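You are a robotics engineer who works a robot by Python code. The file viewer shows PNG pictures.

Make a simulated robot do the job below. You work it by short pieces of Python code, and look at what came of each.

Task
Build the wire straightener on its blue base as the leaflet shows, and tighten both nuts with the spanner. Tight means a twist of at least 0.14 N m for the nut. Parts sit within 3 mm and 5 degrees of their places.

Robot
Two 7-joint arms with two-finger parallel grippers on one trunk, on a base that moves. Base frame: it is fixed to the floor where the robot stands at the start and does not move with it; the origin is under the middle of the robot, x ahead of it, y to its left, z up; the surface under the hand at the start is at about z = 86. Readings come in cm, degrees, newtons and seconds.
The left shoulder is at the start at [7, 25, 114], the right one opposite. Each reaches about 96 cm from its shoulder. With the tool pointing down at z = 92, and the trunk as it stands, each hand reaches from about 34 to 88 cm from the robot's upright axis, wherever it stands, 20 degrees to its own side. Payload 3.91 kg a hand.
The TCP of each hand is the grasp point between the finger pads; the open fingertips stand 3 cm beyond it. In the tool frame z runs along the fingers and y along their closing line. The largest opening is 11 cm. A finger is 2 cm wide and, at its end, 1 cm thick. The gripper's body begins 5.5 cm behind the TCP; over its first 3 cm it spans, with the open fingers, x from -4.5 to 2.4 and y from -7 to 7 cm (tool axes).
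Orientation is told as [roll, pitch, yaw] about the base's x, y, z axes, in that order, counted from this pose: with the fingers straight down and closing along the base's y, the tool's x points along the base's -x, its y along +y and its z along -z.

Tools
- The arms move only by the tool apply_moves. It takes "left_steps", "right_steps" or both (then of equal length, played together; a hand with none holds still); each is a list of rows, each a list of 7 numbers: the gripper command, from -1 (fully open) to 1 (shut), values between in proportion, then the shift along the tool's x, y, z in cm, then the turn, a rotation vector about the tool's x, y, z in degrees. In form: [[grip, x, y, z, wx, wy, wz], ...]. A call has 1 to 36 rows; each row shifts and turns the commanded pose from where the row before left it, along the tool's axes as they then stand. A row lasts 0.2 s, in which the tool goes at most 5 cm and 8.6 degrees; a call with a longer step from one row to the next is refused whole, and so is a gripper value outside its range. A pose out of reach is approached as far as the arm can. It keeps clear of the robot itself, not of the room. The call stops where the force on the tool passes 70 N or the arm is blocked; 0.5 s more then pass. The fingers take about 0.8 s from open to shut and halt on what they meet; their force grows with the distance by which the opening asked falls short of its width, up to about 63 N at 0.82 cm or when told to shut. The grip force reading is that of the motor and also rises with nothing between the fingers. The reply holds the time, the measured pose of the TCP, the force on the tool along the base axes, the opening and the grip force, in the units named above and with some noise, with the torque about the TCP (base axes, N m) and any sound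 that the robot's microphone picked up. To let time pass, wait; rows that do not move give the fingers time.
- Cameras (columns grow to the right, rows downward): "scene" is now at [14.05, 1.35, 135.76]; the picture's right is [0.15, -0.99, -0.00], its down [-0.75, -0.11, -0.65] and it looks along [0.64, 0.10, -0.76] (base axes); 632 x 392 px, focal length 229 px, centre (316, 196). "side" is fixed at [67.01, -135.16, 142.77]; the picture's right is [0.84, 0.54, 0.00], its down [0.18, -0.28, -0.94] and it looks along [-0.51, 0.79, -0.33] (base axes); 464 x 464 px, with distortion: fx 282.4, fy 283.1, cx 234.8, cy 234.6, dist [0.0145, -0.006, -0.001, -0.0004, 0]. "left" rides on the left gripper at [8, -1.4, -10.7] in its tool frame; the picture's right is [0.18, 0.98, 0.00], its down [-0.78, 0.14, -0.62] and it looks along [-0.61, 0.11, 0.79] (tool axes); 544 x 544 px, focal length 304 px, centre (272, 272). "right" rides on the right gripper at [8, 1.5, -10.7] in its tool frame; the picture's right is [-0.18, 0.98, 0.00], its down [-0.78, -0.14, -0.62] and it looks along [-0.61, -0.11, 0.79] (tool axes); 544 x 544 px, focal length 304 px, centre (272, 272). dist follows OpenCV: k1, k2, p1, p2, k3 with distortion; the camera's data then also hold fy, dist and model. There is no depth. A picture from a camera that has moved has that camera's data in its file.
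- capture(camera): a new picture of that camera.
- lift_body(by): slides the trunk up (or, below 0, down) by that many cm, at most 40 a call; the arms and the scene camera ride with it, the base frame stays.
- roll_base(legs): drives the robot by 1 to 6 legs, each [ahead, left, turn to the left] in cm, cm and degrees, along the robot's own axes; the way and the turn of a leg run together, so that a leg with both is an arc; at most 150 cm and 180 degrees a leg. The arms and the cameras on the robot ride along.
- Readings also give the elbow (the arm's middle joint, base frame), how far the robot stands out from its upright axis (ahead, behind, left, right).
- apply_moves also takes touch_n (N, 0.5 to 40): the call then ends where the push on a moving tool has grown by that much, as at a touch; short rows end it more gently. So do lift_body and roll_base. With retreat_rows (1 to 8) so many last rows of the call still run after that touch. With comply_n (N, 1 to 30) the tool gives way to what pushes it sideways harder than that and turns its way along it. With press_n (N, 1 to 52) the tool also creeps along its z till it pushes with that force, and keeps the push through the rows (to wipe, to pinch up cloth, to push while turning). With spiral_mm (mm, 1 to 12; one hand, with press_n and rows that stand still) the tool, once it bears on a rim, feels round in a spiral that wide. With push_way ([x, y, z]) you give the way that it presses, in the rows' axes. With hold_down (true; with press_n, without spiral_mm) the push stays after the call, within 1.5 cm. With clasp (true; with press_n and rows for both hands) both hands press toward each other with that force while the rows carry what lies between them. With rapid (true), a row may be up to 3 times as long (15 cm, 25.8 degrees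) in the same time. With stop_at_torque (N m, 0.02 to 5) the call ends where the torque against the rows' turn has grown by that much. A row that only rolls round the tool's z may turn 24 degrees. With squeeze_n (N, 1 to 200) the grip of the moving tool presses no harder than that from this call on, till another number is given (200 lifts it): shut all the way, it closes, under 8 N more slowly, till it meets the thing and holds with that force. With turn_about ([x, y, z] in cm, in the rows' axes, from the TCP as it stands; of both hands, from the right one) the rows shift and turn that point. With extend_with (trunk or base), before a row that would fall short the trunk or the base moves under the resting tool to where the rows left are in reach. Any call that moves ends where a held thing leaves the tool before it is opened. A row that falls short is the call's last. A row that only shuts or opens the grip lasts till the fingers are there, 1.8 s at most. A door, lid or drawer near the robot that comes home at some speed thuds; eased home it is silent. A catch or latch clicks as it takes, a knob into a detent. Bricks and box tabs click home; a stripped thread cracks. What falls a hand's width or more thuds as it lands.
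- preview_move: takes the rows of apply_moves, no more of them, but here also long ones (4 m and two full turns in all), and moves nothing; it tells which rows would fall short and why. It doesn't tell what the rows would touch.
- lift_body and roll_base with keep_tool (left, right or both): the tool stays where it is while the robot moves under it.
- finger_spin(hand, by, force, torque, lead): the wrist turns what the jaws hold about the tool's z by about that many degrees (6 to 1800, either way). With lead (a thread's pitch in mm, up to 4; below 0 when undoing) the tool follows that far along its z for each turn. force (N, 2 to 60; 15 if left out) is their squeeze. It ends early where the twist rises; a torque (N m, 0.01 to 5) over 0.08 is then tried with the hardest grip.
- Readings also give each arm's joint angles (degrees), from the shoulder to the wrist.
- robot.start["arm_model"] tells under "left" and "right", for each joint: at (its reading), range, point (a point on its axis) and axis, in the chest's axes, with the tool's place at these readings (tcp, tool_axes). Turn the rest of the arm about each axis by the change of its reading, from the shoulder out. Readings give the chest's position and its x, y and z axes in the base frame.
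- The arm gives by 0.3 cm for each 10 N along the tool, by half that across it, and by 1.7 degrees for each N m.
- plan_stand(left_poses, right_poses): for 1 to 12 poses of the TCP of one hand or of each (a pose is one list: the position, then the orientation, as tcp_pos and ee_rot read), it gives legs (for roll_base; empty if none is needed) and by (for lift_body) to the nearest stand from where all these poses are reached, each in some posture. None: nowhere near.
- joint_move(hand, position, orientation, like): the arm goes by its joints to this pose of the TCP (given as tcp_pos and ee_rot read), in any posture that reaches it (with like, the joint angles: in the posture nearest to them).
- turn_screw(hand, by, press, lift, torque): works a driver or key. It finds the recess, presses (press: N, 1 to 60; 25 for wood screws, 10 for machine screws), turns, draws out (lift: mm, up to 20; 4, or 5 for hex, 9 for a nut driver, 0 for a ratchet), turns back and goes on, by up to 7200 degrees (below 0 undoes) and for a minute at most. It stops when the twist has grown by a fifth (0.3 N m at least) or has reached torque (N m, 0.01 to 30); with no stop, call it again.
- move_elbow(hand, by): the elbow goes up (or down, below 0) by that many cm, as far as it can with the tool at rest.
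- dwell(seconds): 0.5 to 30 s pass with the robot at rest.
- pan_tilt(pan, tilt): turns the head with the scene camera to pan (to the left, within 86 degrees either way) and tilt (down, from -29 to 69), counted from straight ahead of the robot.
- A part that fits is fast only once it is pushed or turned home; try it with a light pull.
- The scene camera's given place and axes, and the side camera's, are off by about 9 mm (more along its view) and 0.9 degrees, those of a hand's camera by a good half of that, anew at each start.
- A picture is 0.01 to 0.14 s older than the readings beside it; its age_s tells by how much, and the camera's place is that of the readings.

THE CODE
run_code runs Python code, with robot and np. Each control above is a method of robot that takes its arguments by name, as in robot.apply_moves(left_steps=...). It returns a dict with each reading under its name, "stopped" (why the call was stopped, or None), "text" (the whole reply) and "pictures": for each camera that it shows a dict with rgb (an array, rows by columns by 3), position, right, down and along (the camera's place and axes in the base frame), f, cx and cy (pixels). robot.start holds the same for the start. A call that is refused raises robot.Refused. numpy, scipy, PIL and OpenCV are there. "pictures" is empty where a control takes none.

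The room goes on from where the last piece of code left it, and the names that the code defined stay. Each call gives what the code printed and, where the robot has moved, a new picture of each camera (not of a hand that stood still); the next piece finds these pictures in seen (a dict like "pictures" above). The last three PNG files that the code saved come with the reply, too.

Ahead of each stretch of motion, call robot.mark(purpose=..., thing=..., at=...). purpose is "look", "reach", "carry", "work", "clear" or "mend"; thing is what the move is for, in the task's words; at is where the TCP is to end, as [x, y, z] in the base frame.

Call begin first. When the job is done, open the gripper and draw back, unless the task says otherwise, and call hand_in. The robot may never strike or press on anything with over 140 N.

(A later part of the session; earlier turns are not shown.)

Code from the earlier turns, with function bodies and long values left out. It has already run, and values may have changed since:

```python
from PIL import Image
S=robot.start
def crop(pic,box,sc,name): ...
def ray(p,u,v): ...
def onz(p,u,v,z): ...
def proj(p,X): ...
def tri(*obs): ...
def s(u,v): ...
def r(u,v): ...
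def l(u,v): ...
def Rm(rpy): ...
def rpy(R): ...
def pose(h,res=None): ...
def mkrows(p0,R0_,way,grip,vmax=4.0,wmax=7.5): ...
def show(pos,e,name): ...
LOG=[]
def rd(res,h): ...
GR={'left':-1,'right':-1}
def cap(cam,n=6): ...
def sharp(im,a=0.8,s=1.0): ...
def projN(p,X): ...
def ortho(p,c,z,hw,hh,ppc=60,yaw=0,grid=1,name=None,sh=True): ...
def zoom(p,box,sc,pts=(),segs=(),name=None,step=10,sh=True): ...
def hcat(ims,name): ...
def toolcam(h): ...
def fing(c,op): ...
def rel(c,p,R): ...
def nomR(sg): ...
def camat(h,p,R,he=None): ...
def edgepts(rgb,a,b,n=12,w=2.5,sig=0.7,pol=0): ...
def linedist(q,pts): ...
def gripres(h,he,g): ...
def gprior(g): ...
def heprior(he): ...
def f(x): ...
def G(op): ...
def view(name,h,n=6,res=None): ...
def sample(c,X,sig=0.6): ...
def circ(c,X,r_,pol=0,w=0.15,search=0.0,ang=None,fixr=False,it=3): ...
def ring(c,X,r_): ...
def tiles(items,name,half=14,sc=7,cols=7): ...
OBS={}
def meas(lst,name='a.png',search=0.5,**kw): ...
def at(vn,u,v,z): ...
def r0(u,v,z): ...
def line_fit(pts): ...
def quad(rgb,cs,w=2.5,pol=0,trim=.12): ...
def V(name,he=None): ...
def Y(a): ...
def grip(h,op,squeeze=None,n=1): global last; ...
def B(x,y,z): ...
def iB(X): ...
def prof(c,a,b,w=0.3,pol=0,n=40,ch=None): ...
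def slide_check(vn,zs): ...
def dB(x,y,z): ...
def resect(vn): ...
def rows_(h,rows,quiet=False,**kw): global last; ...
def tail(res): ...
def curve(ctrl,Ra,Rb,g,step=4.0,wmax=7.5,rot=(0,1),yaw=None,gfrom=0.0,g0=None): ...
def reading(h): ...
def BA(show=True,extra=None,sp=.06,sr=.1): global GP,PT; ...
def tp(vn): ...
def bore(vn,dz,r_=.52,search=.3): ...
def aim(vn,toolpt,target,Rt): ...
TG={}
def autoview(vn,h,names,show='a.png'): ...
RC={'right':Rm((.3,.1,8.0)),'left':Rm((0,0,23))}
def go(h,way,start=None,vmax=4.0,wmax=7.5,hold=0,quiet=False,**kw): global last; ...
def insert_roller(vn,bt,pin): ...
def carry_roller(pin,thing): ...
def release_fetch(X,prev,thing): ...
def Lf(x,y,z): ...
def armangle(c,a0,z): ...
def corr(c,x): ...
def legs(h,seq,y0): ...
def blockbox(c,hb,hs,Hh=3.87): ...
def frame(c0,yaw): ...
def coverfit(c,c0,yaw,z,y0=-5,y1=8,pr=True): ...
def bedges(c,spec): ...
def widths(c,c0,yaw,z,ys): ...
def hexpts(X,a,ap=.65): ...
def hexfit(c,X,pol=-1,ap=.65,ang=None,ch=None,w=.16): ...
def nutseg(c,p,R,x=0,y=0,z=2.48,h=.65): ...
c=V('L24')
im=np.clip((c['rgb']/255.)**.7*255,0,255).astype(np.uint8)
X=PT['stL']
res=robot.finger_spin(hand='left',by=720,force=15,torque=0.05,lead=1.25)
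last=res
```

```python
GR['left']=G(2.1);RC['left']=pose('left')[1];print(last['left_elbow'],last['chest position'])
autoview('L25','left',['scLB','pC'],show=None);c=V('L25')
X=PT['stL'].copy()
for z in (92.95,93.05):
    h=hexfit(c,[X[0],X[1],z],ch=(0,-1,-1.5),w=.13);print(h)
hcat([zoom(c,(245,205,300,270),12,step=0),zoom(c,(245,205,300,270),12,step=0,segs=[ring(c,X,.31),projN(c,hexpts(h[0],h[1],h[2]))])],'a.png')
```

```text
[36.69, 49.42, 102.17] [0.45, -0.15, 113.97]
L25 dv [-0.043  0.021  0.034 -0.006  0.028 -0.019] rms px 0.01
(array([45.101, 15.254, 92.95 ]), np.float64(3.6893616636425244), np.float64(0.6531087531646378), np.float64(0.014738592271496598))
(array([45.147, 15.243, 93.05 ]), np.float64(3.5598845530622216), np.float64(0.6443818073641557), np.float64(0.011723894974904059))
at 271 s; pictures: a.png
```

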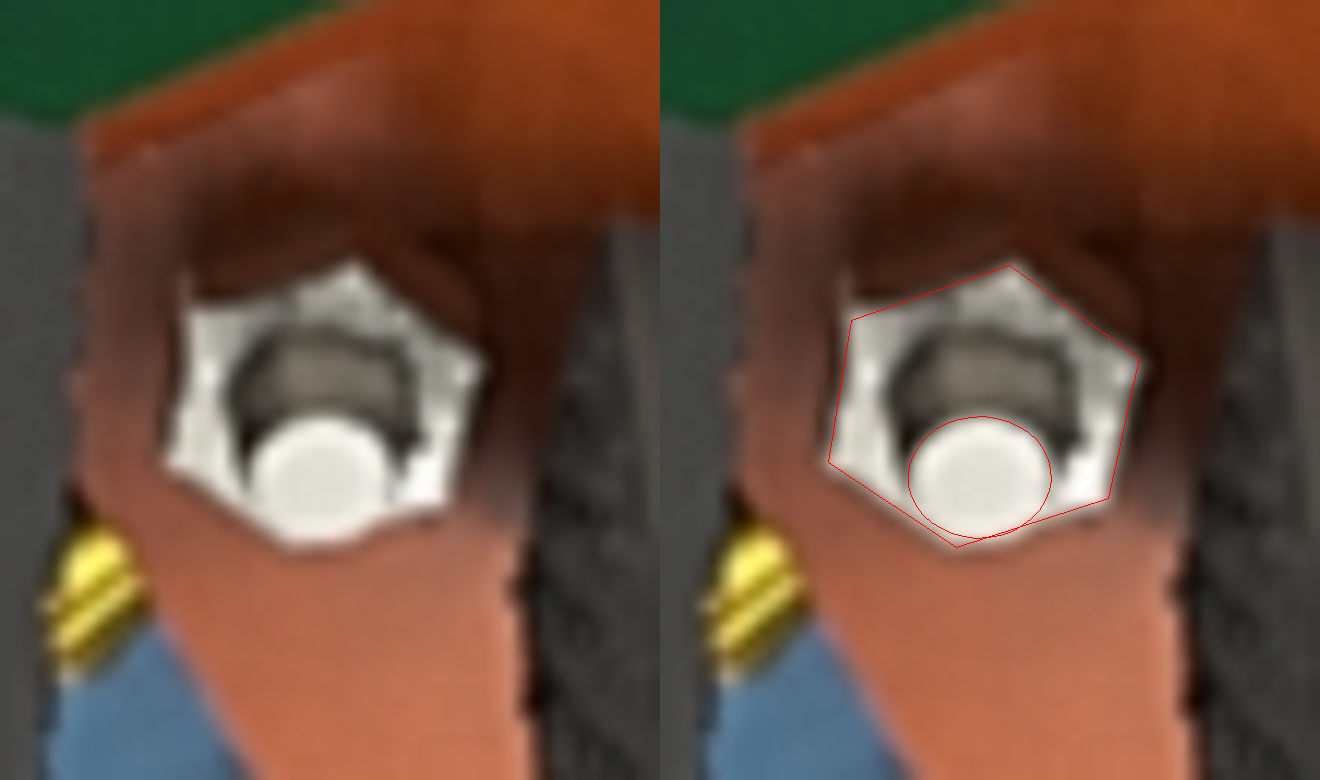

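```python
HEXL=3.2
p,R=pose('left')
robot.mark(purpose='clear',thing='first nut',at=(p+[0,0,3.5]).round(1).tolist())
go('left',[(p+[0,0,1.5],None,G(2.8),1.5),(p+[0,0,3.5],None,None,2)],quiet=True)
res=robot.move_elbow(hand='left',by=12);last=res;print(rd(res,'left'),res['left_elbow'])
RC['left']=pose('left')[1]
p=pose('left')[0];e=np.array([*PT['nutA'][:2],91.2])
robot.mark(purpose='reach',thing='second nut',at=[54.6,42.5,89.0])
go('left',curve([p,p+[1,5,1],e+[0,-2,9],e+[0,0,6],e],None,None,G(2.8),yaw=(152.6,110.9),step=3.5,rot=(0,.85)),hold=3)
print(last['left_elbow'])
view('L26','left');c=V('L26');p,R=tp('L26')
o=circ(c,PT['nutA'],.4,1,w=.1,search=.4);h=hexfit(c,o['X']);print(o['X'],o['r'],h,PT['nutA'],R.T@(o['X']-p))
zoom(c,(220,160,330,270),8,segs=[projN(c,hexpts(h[0],h[1],h[2]))],name='a.png')
```

```text
left t=273.1 pos=[45.07, 15.31, 99.1] rot=[0.4, 0.3, 152.6] F=[0.1, 0.2, -0.1] T=[0.01, 0.02, 0.01] open=2.85 gf=0.1 J=[98.8, 44.5, -93.1, 125.1, -83.1, 88.4, 53.0] stopped=None [36.89, 51.5, 118.93]
left t=276.6 pos=[54.88, 42.46, 91.49] rot=[-0.2, -0.1, 110.8] F=[-0.4, 0.2, -0.2] T=[-0.01, -0.01, -0.02] open=2.85 gf=0.0 J=[92.4, 69.3, -97.5, 103.9, -90.8, 84.5, -34.6] stopped=None | err [ 0.31 -0.09  0.29]
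[22.87, 61.53, 113.85]
[54.517 42.649 86.552] 0.40768833606459215 (array([54.524, 42.639, 86.552]), np.float64(20.712827041258823), np.float64(0.6804102252327452), np.float64(0.009830277428565237)) [54.57  42.55  86.552] [-0.297  0.289  4.937]
at 277 s; pictures: scene, left, side, a.png
```

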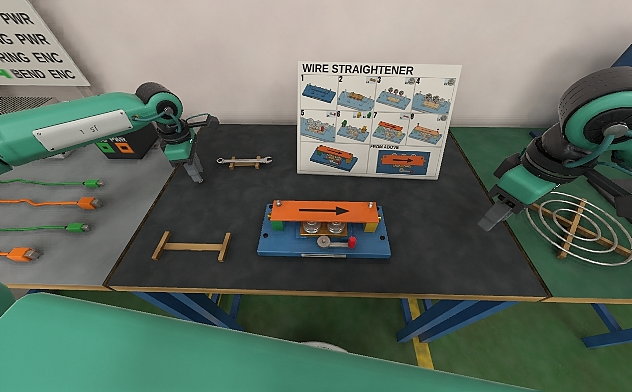

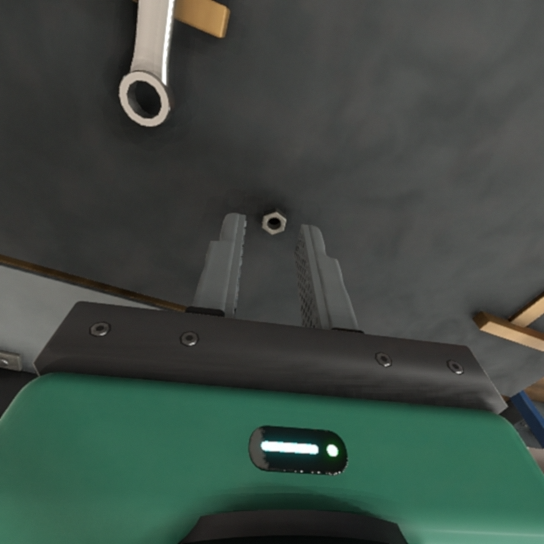

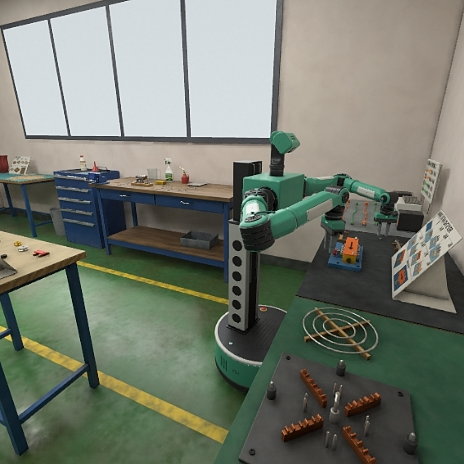

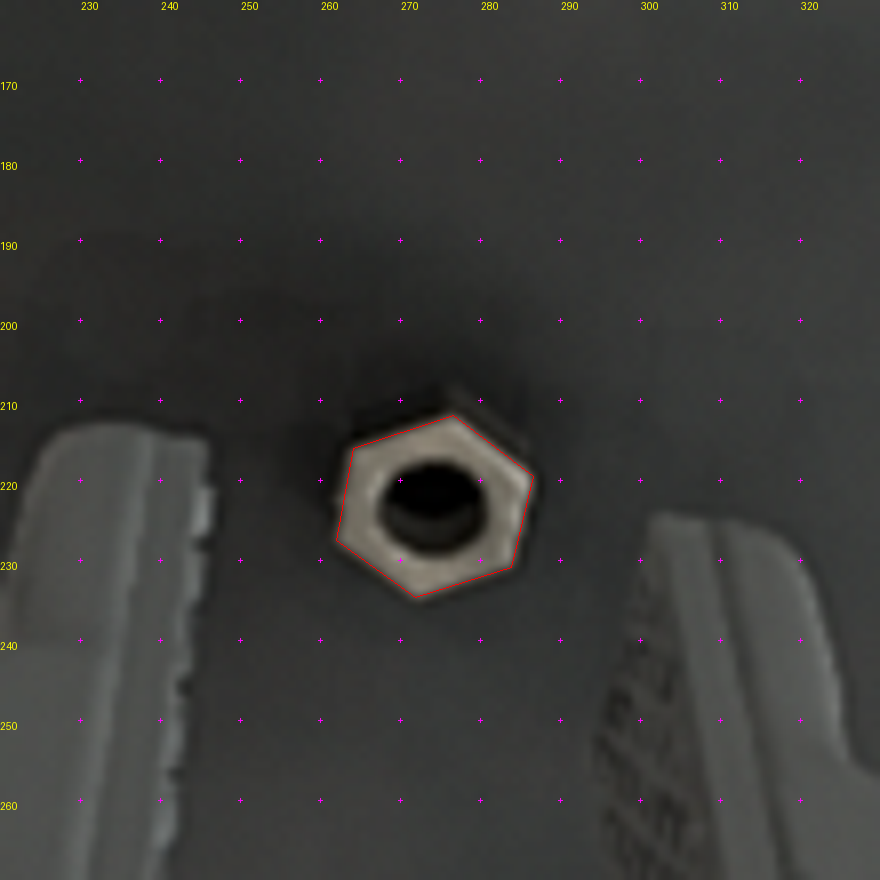

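```python
OBS[('nutA','L26')]=o['uv']
meas([('ring','L26',PT['ring'],.71,1)],search=.3,w=.1,name='c.png')
p,R=resect('L26');d=PT['nutA']-p;print(R.T@d)
p0=pose('left')[0];t=p0+[d[0],d[1],d[2]+2.47]
res=go('left',[(t+[0,0,1.2],None,None,.7),(t+[0,0,.4],None,None,.4),(t,None,None,.2)],hold=2,touch_n=4)
view('L27','left');c=V('L27');p,R=tp('L27')
o=circ(c,p+R@[0,0,2.48],.4,1,w=.1,search=.3);print(R.T@(o['X']-p),o['r'])
meas([('ring','L27',PT['ring'],.71,1),('nutA','L27',o['X'],.4,1)],search=.3,w=.08,name='c.png');p,R=resect('L27');print(R.T@(PT['nutA']-p))
hcat([ortho(V('L26'),PT['ring'],PT['ring'][2],2,2,170,yaw=8,grid=1),ortho(V('L27'),PT['ring'],PT['ring'][2],2,2,170,yaw=8,grid=1)],'a.png')
```

```text
ring L26 [62.837 39.8   87.823] 0.717 0.005 48
L26 dv [-0.001 -0.014 -0.156 -0.054 -0.062  0.23 ] rms px 0.06
[-0.206  0.271  4.781]
left t=278.4 pos=[54.54, 42.47, 88.97] rot=[-0.2, -0.1, 110.8] F=[-0.5, 0.6, 2.4] T=[-0.03, 0.05, -0.01] open=2.85 gf=0.0 J=[90.1, 69.4, -98.2, 104.1, -92.2, 82.0, -34.4] stopped=None | err [-0.031 -0.094 -0.208]
[-0.056 -0.094  2.48 ] 0.40469922789017027
ring L27 [62.858 39.712 87.823] 0.713 0.006 46
nutA L27 [54.616 42.562 86.49 ] 0.405 0.005 48
L27 dv [-0.061  0.018  0.017 -0.047 -0.057  0.217] rms px 0.04
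[-0.024 -0.098  2.435]
at 278 s; pictures: scene, left, side, c.png, a.png
```

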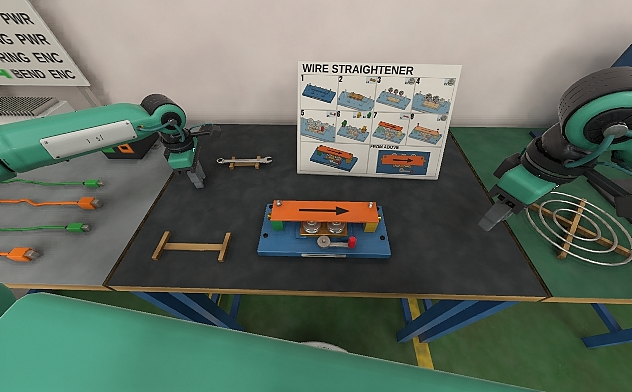

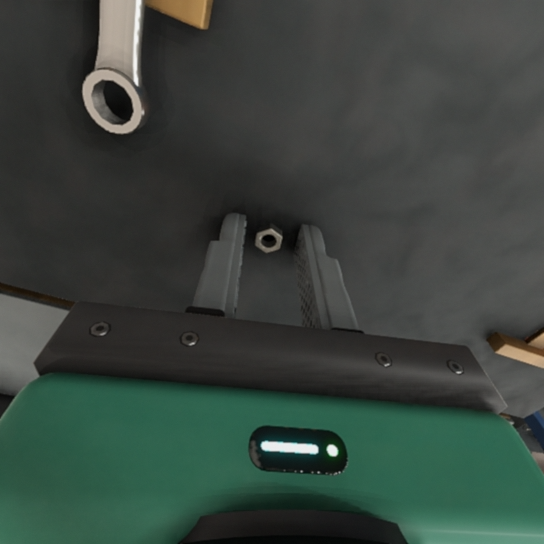

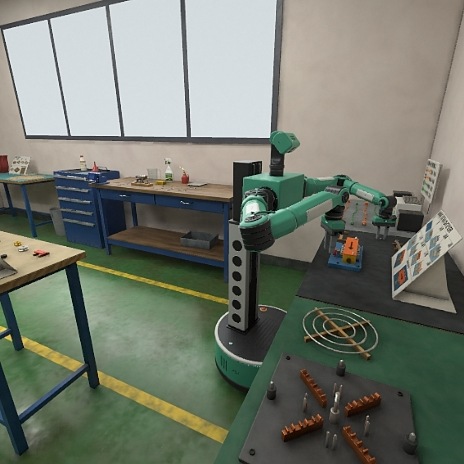

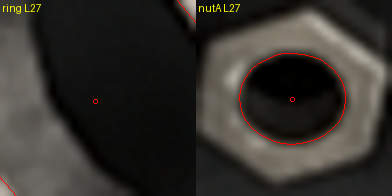

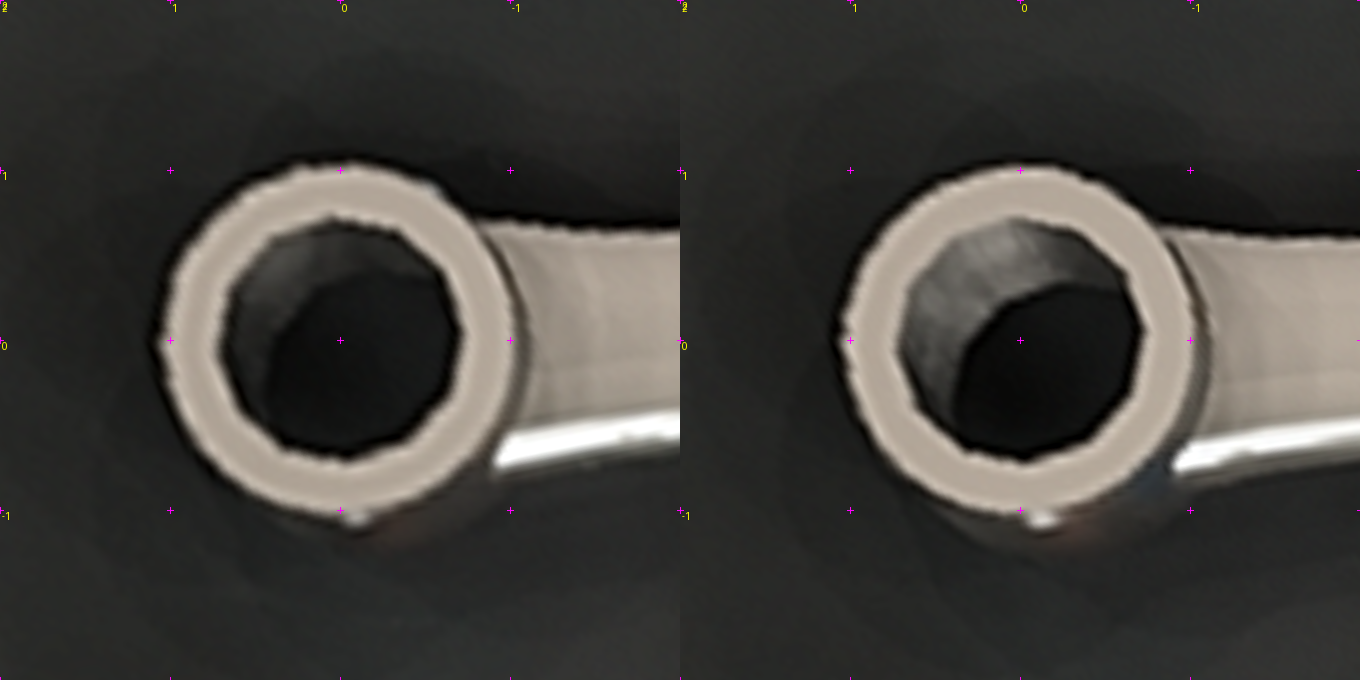

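```python
OBS.pop(('nutA','L27'));OBS.pop(('ring','L27'))
p,R=pose('left');go('left',[(p+R@[0,-.06,-.1],None)],quiet=True)
grip('left',None,squeeze=20)
p,R=pose('left');e=np.array([*PT['stR'][:2],99.2])
robot.mark(purpose='carry',thing='second nut',at=[48.2,-6.1,96.0])
go('left',curve([p,p+[0,0,12],p+[-1,-6,13],e+[1,8,4],e+[0,0,2.5],e],None,None,1,yaw=(110.9,110.9),step=4),hold=3)
view('L28','left');c=V('L28');p,R=tp('L28')
im=np.clip((c['rgb']/255.)**.6*255,0,255).astype(np.uint8)
hcat([zoom(im,(245,195,300,260),12,step=5),zoom(im,(245,195,300,260),12,step=0,segs=nutseg(c,p,R)+[ring(c,PT['stR'],.31)])],'a.png')
```

```text
left t=280.8 pos=[54.48, 42.54, 89.02] rot=[-0.3, 0.0, 110.7] F=[-0.5, 1.1, -0.8] T=[0.04, -0.03, 0.0] open=1.23 gf=21.2 J=[90.1, 69.5, -98.1, 104.1, -92.3, 81.9, -34.5] stopped=None
left t=285.2 pos=[48.27, -6.13, 99.25] rot=[0.2, 0.0, 110.8] F=[0.2, -0.9, 0.1] T=[-0.02, 0.02, -0.02] open=1.22 gf=20.9 J=[99.0, 11.6, -92.2, 102.4, -81.6, 87.7, 21.2] stopped=None | err [ 0.026 -0.041  0.05 ]
at 285 s; pictures: scene, left, side, a.png
```

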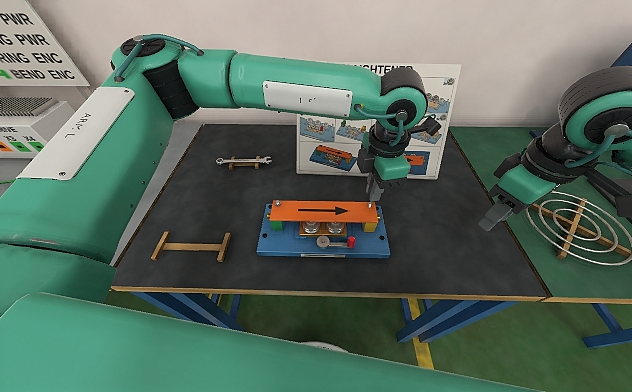

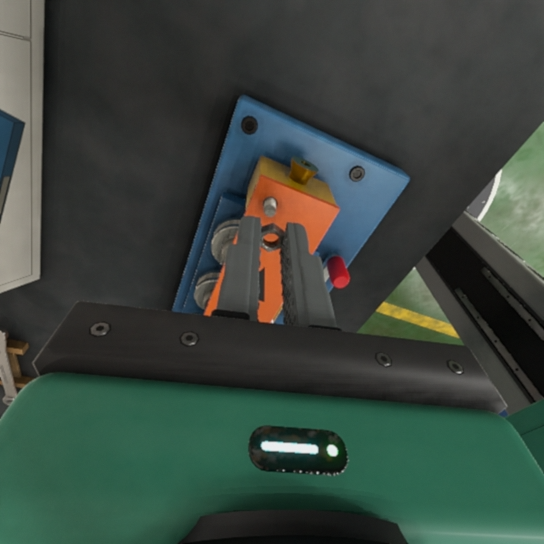

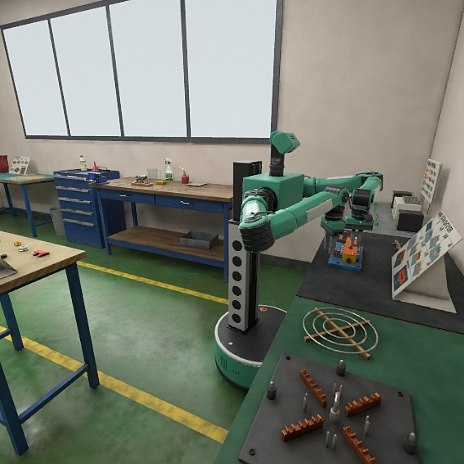

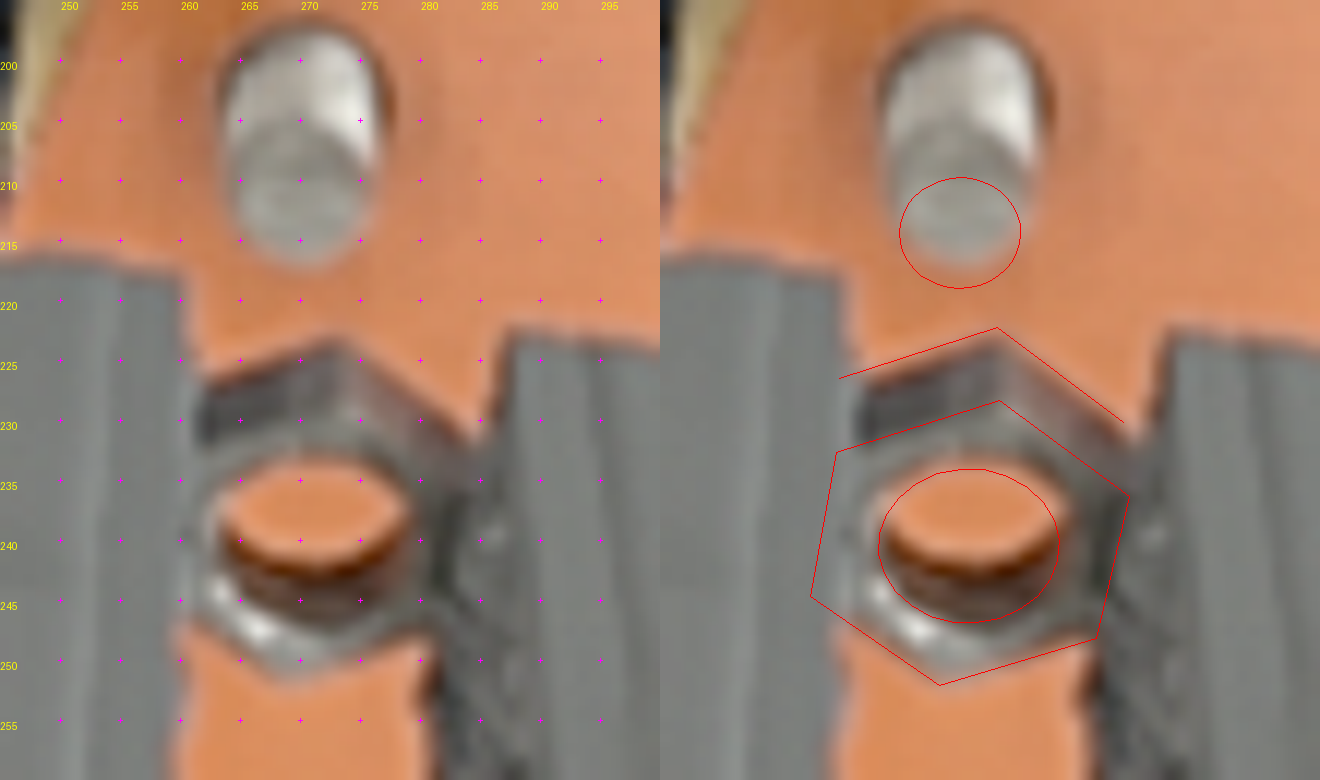

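```python
meas([('scRB','L28',PT['scRB'],.6,1),('scRF','L28',PT['scRF'],.6,1)],search=.25,w=.07,name='c.png')
OBS[('stR','L28')]=np.array([270.1,212.4]);p,R=resect('L28');d=PT['stR']-p;print(R.T@d,d)
p0=pose('left')[0];t=p0+[d[0],d[1],d[2]+3.08]
res=go('left',[(t+[0,0,1.3],None,None,.6),(t+[0,0,.4],None,None,.45),(t+[0,0,-1.1],None,None,.15)],touch_n=5)
print(t)
view('L29','left');c=V('L29');p,R=tp('L29')
im=np.clip((c['rgb']/255.)**.6*255,0,255).astype(np.uint8)
hcat([zoom(im,(245,200,300,265),12,step=0),zoom(im,(245,200,300,265),12,step=0,segs=nutseg(c,p,R)+[ring(c,PT['stR'],.31)])],'a.png')
```

```text
scRB L28 [51.355 -8.687 88.091] 0.581 0.008 48
scRF L28 [42.828 -9.872 88.091] 0.612 0.01 48
L28 dv [-0.076  0.121 -0.007 -0.1   -0.133  0.103] rms px 0.15
[ 0.079 -0.029  5.559] [ 0.05  -0.08  -5.559]
left t=288.8 pos=[48.15, -6.08, 95.97] rot=[0.2, -0.1, 110.7] F=[-2.6, 0.0, -0.4] T=[0.0, 0.08, 0.03] open=1.22 gf=20.9 J=[96.4, 11.4, -94.4, 102.5, -84.5, 85.6, 21.4] stopped=stopped in row 14 (left hand): the force on the tool changed by as much as was asked; the commanded pose now lies on the row's line, as far along as the tool got | err [-0.17   0.13   0.299]
[48.32  -6.21  96.771]
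at 289 s; pictures: scene, left, side, c.png, a.png
```

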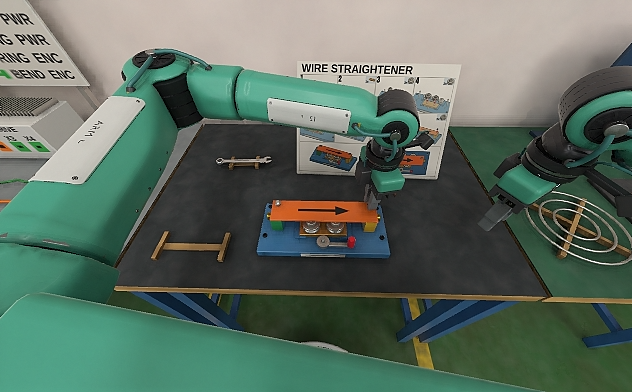

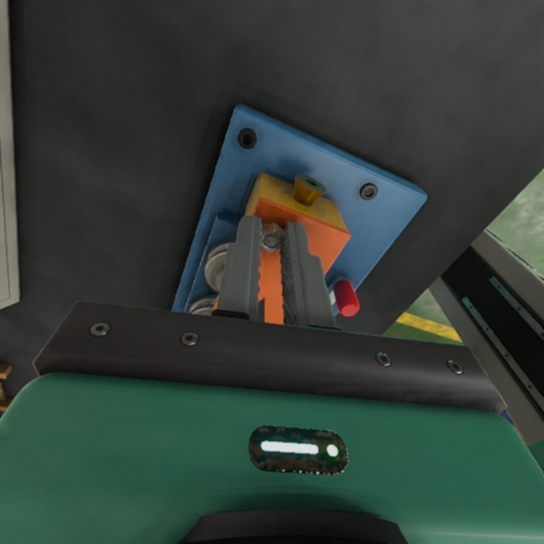

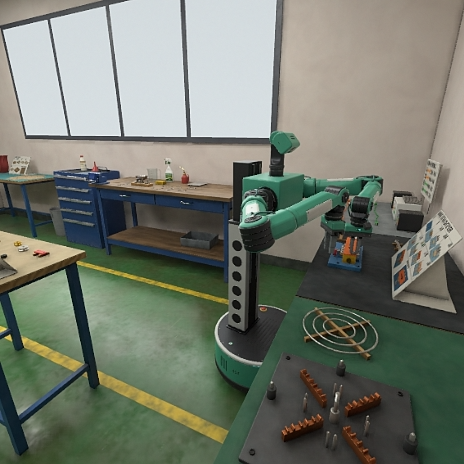

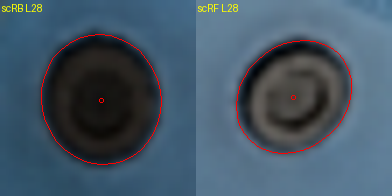

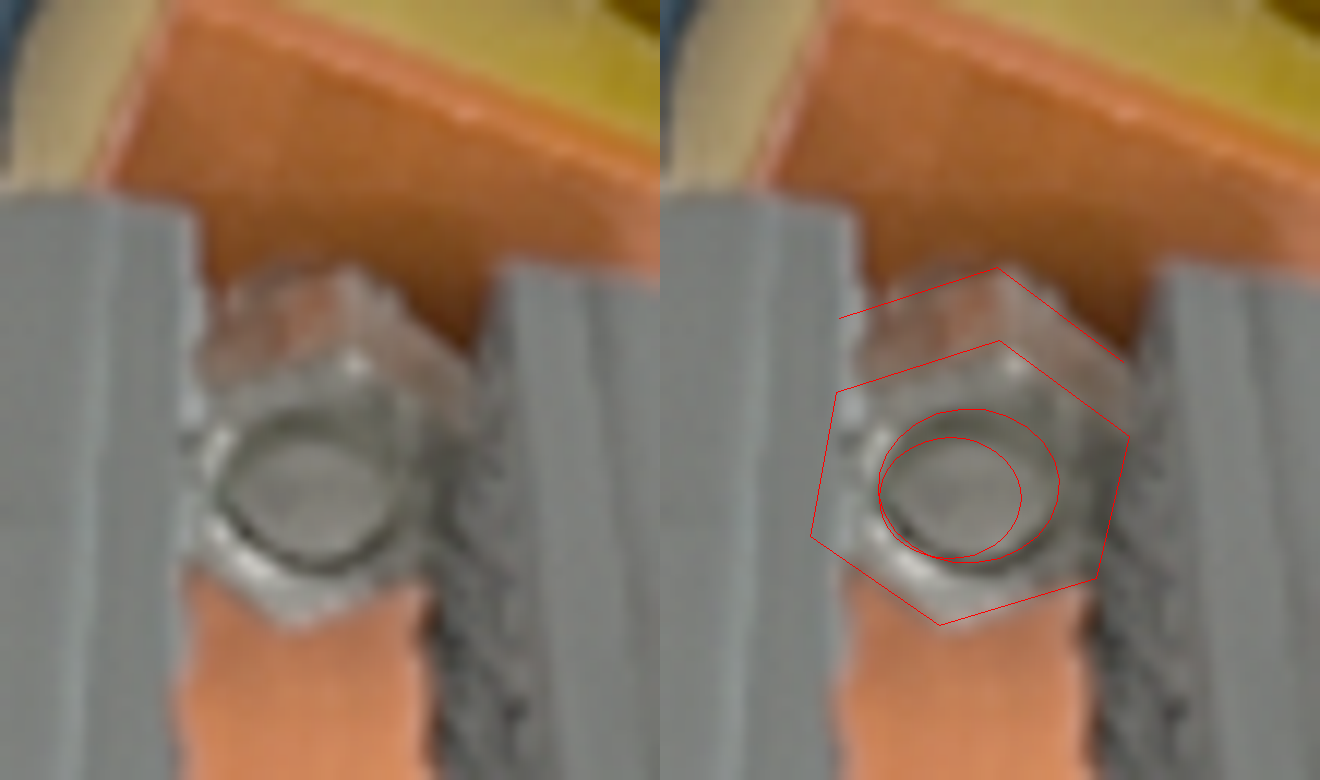

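```python
robot.mark(purpose='work',thing='second nut',at=[48.2,-6.1,95.6])
d=RC['left'].T@np.array([-.03,0,0])
res=rows_('left',[[1,*d,0,0,0]]+[[1,0,0,0,0,0,0]]*3,press_n=3)
res=robot.finger_spin(hand='left',by=1600,force=15,torque=0.05,lead=1.25);last=res;LOG.append(res);print(rd(res,'left'),res['left_elbow']);tail(res)
```

```text
left t=289.7 pos=[48.15, -6.08, 95.97] rot=[0.3, -0.1, 110.7] F=[-2.8, 0.9, 3.2] T=[0.03, 0.07, -0.01] open=1.22 gf=20.9 J=[96.4, 11.4, -94.4, 102.5, -84.5, 85.6, 21.4] stopped=None
left t=353.8 pos=[48.23, -6.15, 95.61] rot=[-0.2, 0.5, -60.8] F=[0.6, 0.6, 0.7] T=[0.03, 0.03, 0.02] open=2.03 gf=0.0 J=[88.3, 11.4, -86.3, 102.5, -90.7, 93.8, -149.8] stopped=None [46.57, 30.89, 112.56]
fingers rolled: 1250.0
strokes: 8 ['left_mean force: [0.05, 0.17, -0.22]', 'right_mean force: [0.17, 0.26, 0.07]']
at 354 s; pictures: scene, left, side
```

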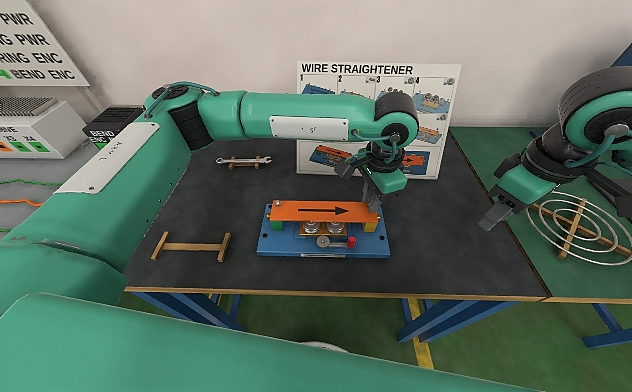

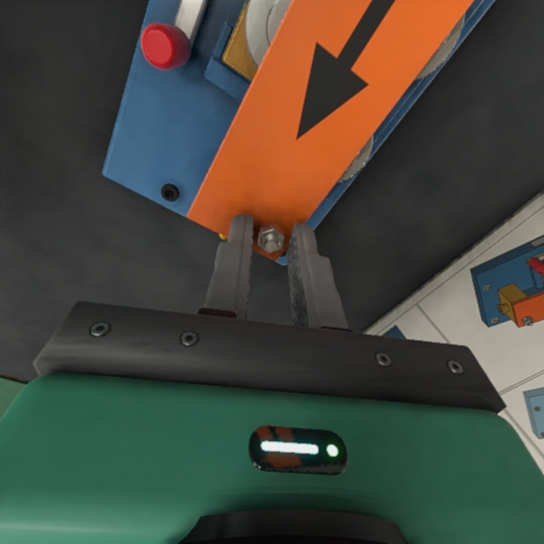

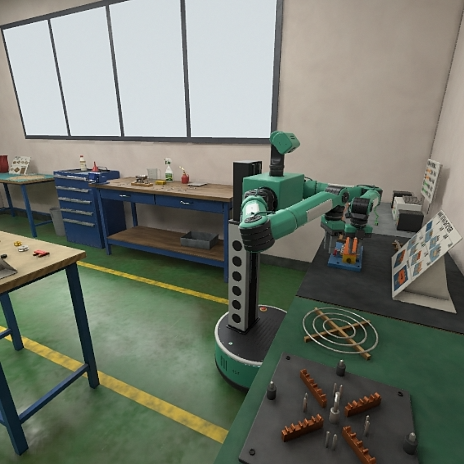

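```python
res=robot.finger_spin(hand='left',by=540,force=15,torque=0.05,lead=1.25);last=res;LOG.append(res);print(rd(res,'left'),res['left_elbow']);tail(res)
GR['left']=G(2.1);RC['left']=pose('left')[1]
autoview('L30','left',['scRB','scRF'],show=None);c=V('L30')
X=PT['stR'].copy()
h=hexfit(c,[X[0],X[1],93.05],ch=(0,-1,-1.5),w=.13);print(h)
hcat([zoom(c,(245,205,300,270),12,step=0),zoom(c,(245,205,300,270),12,step=0,segs=[ring(c,X,.31),projN(c,hexpts(h[0],h[1],h[2]))])],'a.png')
```

```text
left t=381.4 pos=[48.36, -6.13, 95.48] rot=[0.1, -0.2, 109.7] F=[-0.5, 0.3, 0.2] T=[0.0, 0.02, 0.01] open=2.04 gf=0.0 J=[87.3, 11.3, -85.3, 102.6, -91.7, 94.6, 20.9] stopped=the twist at the wrist rose to the torque asked for [46.67, 30.69, 111.96]
fingers rolled: 184.0
strokes: 4
stopped: the twist at the wrist rose to the torque asked for ['left_mean force: [0.12, 0.12, -0.32]', 'right_mean force: [0.36, -0.04, -0.03]']
L30 dv [-0.129 -0.003  0.031 -0.002  0.013  0.182] rms px 0.05
(array([48.244, -6.106, 93.05 ]), np.float64(21.26878882940921), np.float64(0.6832892392614804), np.float64(0.016589411984812674))
at 381 s; pictures: scene, left, side, a.png
```

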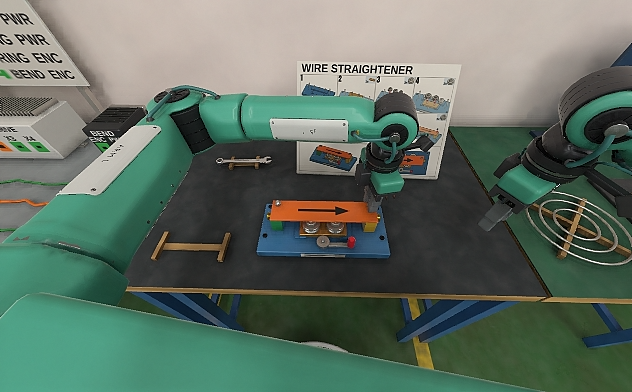

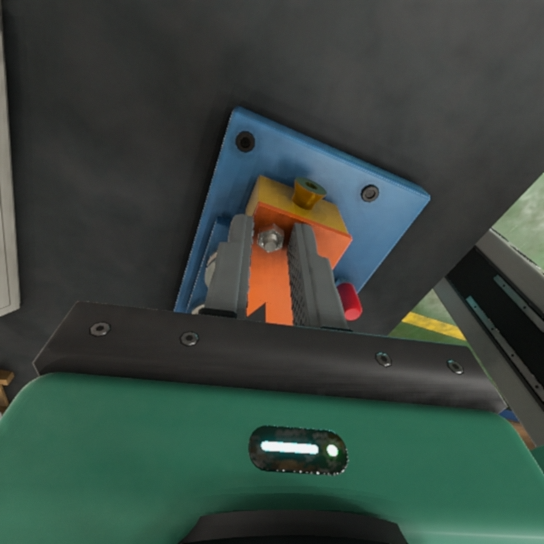

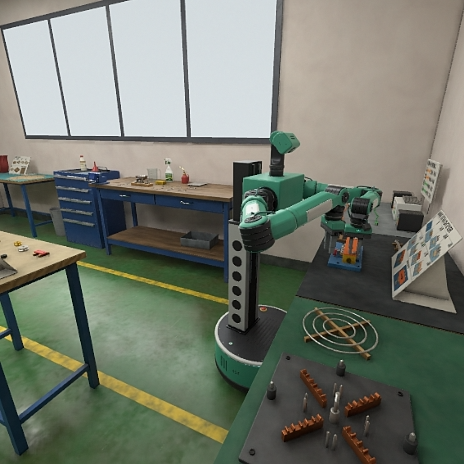

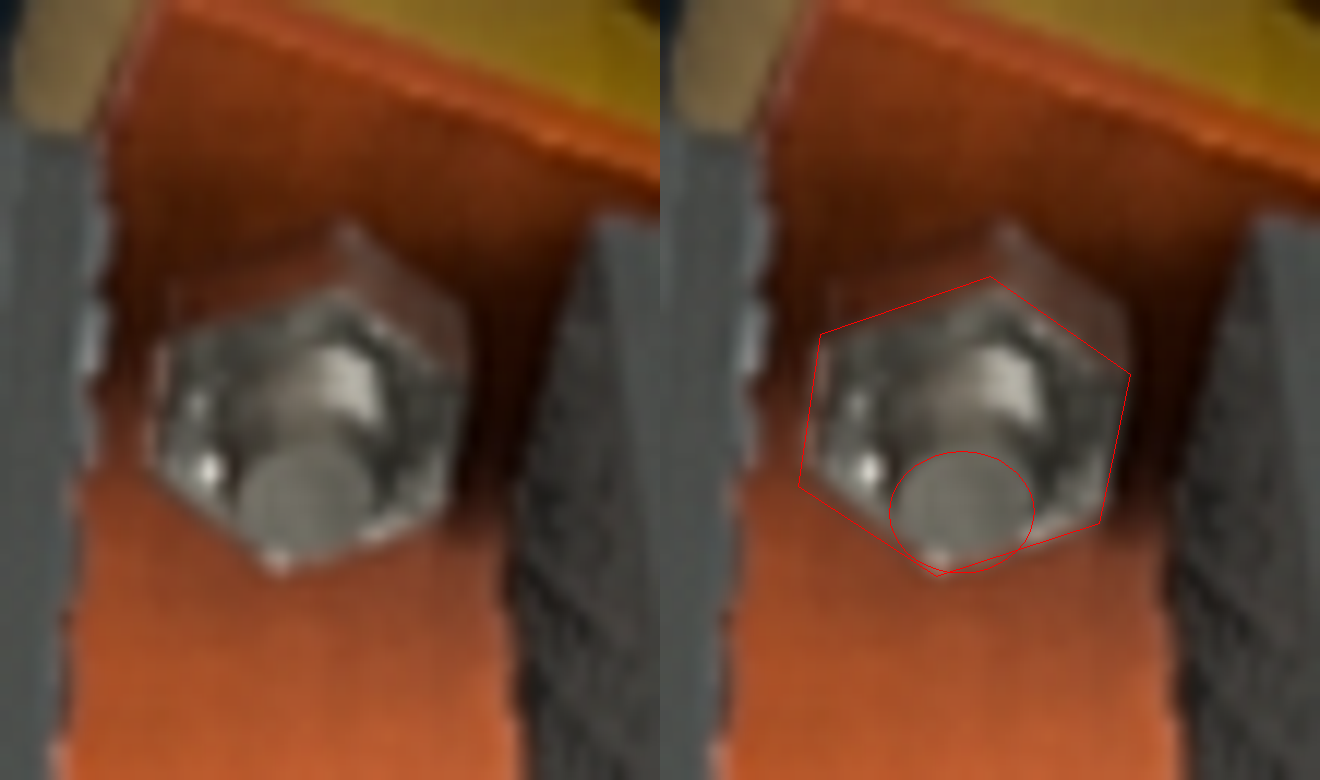

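```python
HEXR=20.5
print(PT['ring'])
ims=[ortho(V(v),(64,31.5),87.7,10.5,2.7,62,yaw=8) for v in ('L0','L6','L1')]
o=Image.new('RGB',(ims[0].width,sum(i.height for i in ims)))
for k,i in enumerate(ims):o.paste(i,(0,k*i.height))
o.save('a.png')
hcat([ortho(V(v),(65,24.5),87.7,2.5,2.5,130,yaw=8) for v in ('L20','L21')],'b.png')
hcat([zoom(V('L20'),(10,220,125,320),6),zoom(V('L21'),(0,250,100,350),6)],'c.png')
```

```text
[62.817 39.772 87.823]
at 381 s; pictures: a.png, b.png, c.png
```

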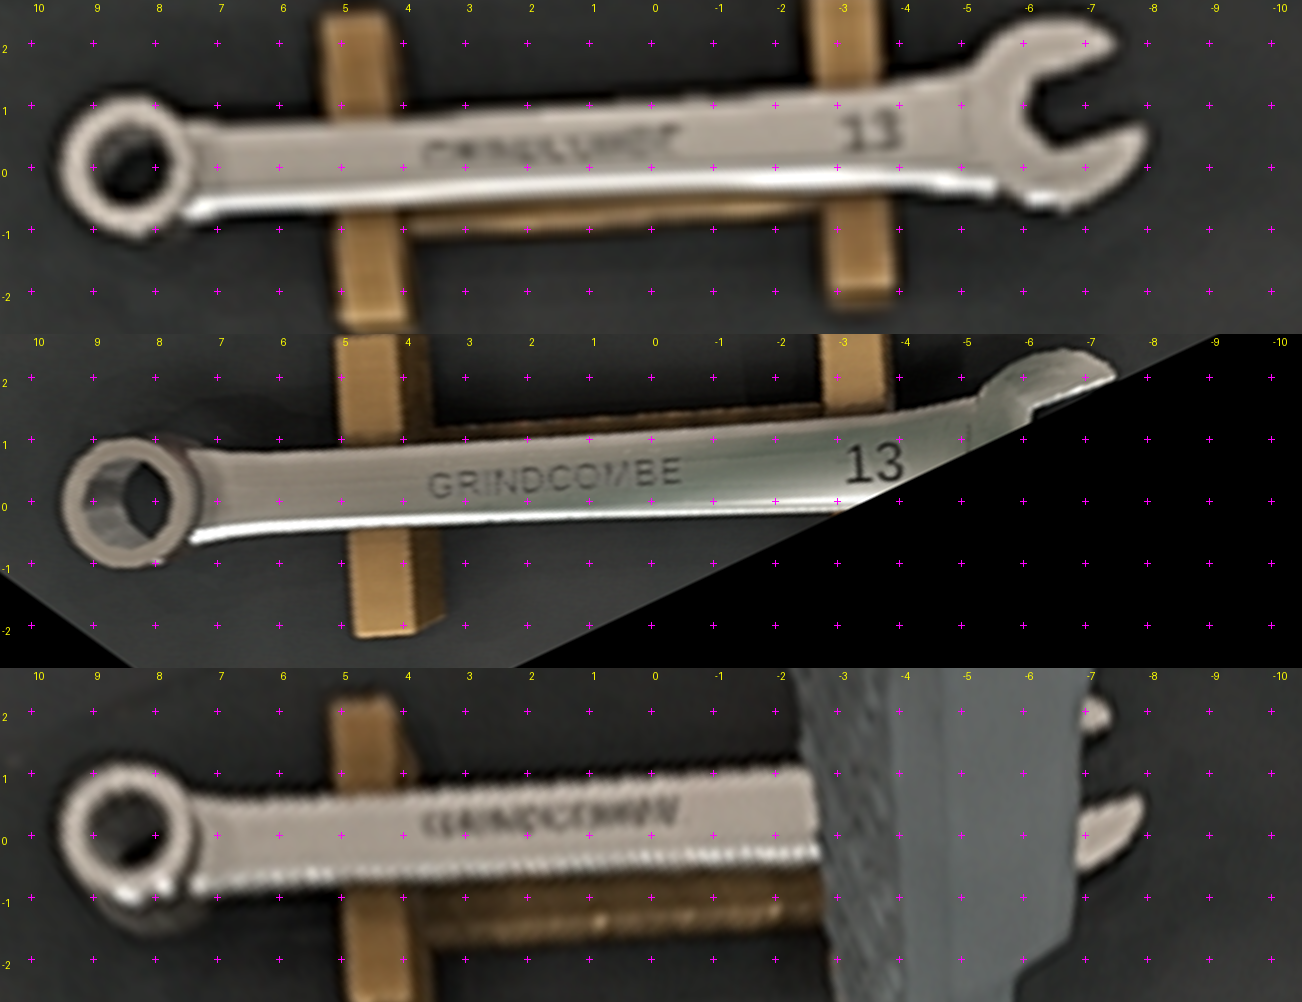

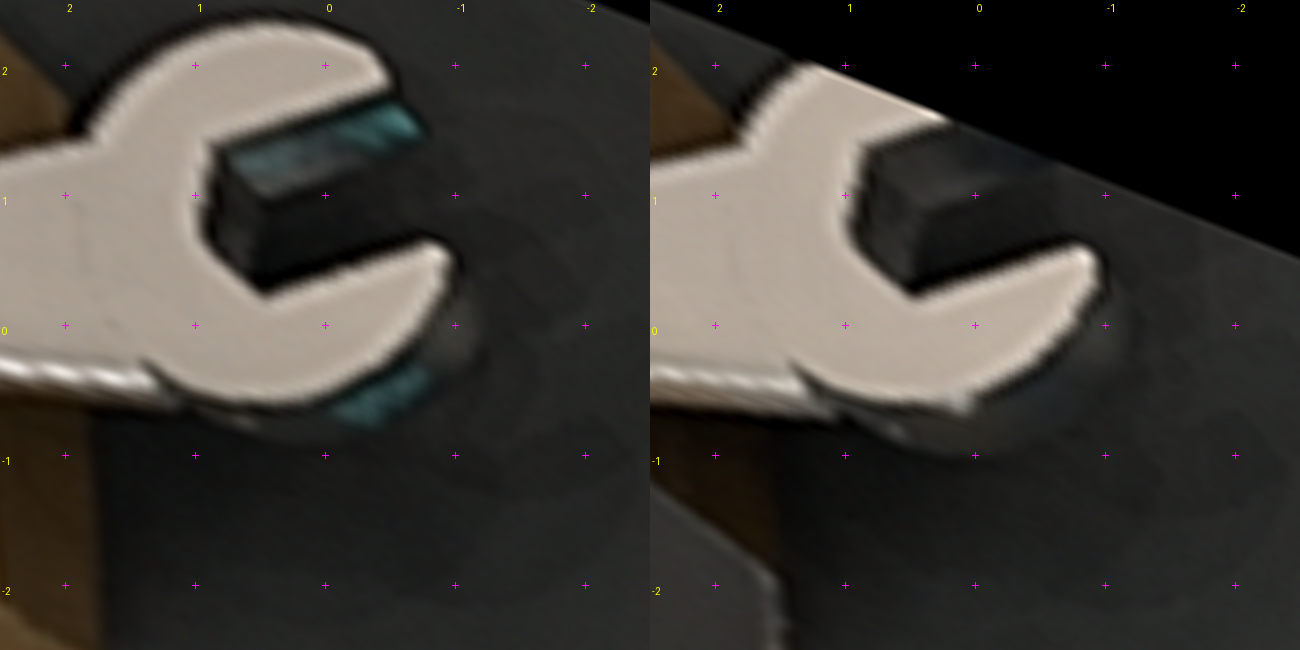

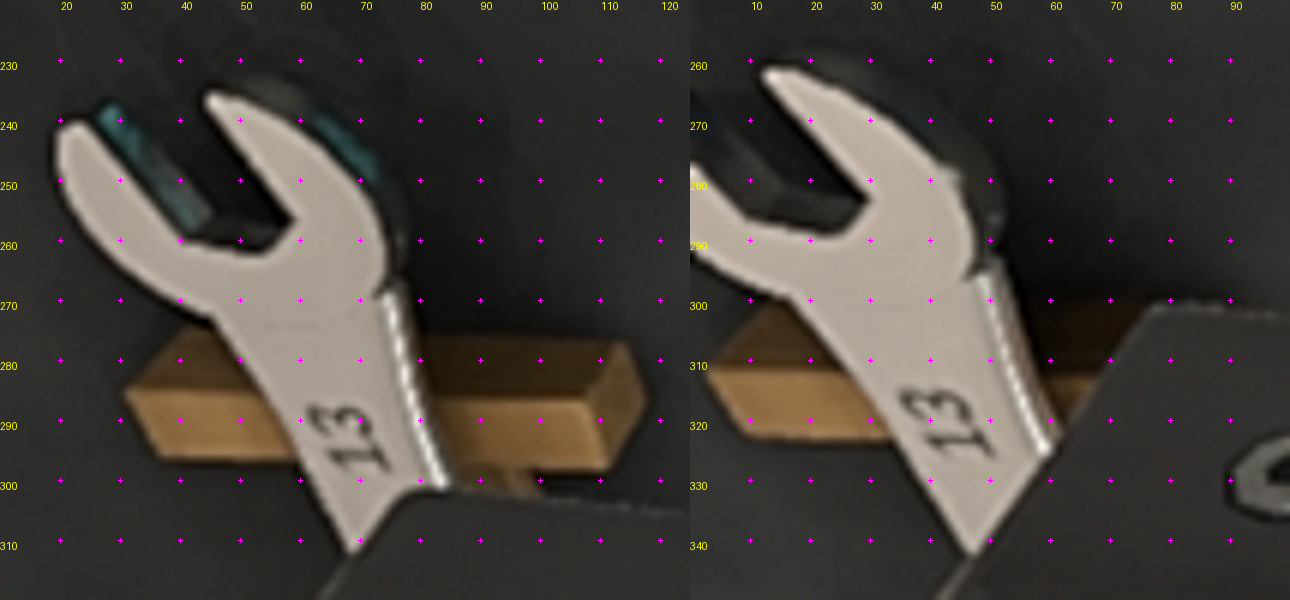

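```python
Fs=frame((64,31.5),8);SP0=Fs(.56,-1.1,89.9);print(SP0)
p,R=pose('left')
robot.mark(purpose='clear',thing='second nut',at=(p+[0,0,3.5]).round(1).tolist())
go('left',[(p+[0,0,1.5],None,G(2.8),1.5),(p+[0,0,3.3],None,None,2)],quiet=True)
p=TG['left'][0];e=SP0+[0,0,3.2]
robot.mark(purpose='reach',thing='spanner',at=SP0.round(1).tolist())
w=curve([p,p+[0,5,2],(54,26,101),e+[-1,0,6],e],None,None,G(3.2),yaw=(109.7,101.4),step=4)
print([x[0].round(0).tolist() for x in w])
go('left',w,start='tg',hold=3)
view('L31','left');print(last['left_elbow'])
ortho(V('L31'),(64,31.5),87.7,10.5,2.7,62,yaw=8,name='a.png')
```

```text
[64.708 30.489 89.9  ]
[[49.0, -2.0, 100.0], [50.0, 2.0, 100.0], [51.0, 6.0, 100.0], [52.0, 9.0, 100.0], [53.0, 13.0, 100.0], [55.0, 17.0, 100.0], [56.0, 20.0, 100.0], [58.0, 24.0, 99.0], [60.0, 27.0, 98.0], [63.0, 30.0, 96.0], [65.0, 30.0, 93.0]]
left t=386.3 pos=[64.41, 30.5, 93.18] rot=[0.0, 0.5, 101.4] F=[0.3, 0.1, 0.8] T=[0.0, 0.0, 0.01] open=3.25 gf=0.0 J=[83.2, 48.4, -81.7, 90.3, -94.3, 92.6, -37.0] stopped=None | err [-0.298  0.011  0.08 ]
[34.95, 53.73, 110.34]
at 386 s; pictures: scene, left, side, a.png
```

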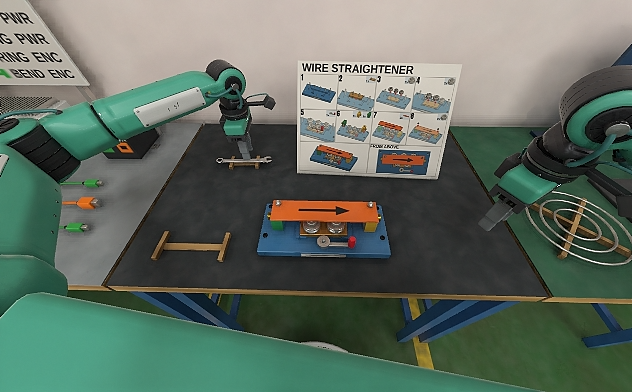

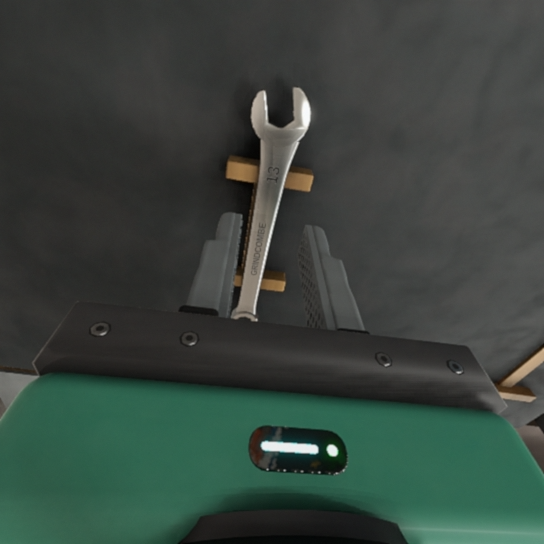

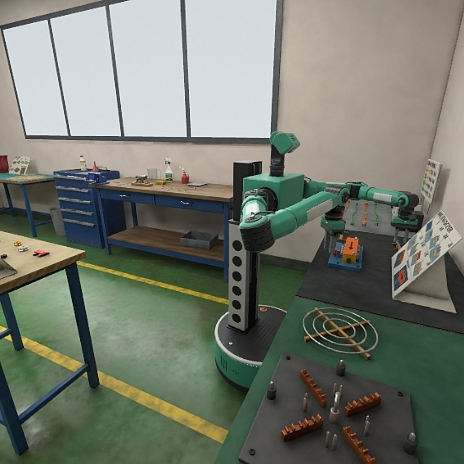

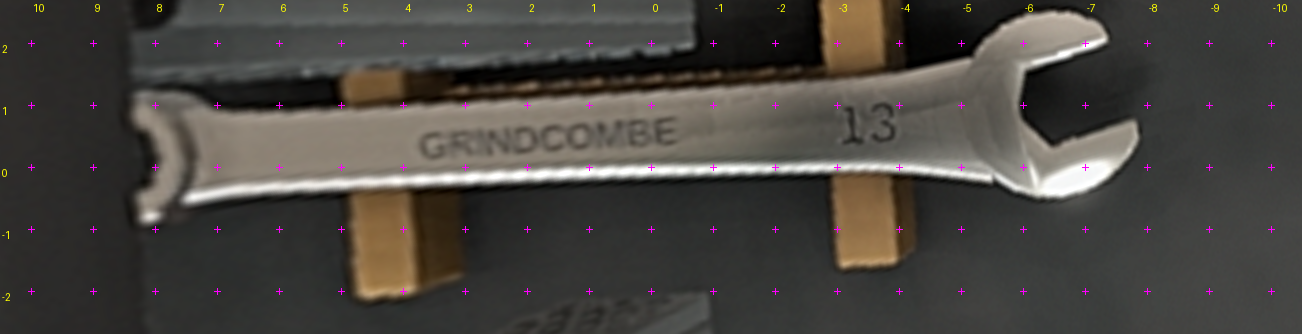

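```python
t=Fs(.68,-1.05,89.9)
RC['left']=Rm((0,.25,101.4))
go('left',[(t+[0,0,1.2],Y(101.1),None,1),(t,None,None,.6)],hold=2)
view('L32','left')
ortho(V('L32'),(64,31.5),87.7,10.5,2.7,62,yaw=8,name='a.png');print(iB(pose('left')[0]))
```

```text
left t=387.8 pos=[64.9, 30.54, 89.52] rot=[0.2, 0.0, 101.5] F=[0.0, -0.6, -0.7] T=[-0.02, -0.05, 0.05] open=3.25 gf=0.1 J=[80.6, 47.5, -82.8, 88.5, -96.4, 89.9, -37.9] stopped=None | err [ 0.08  -0.015 -0.38 ]
[21.105 23.142 89.52 ]
at 388 s; pictures: scene, left, side, a.png
```

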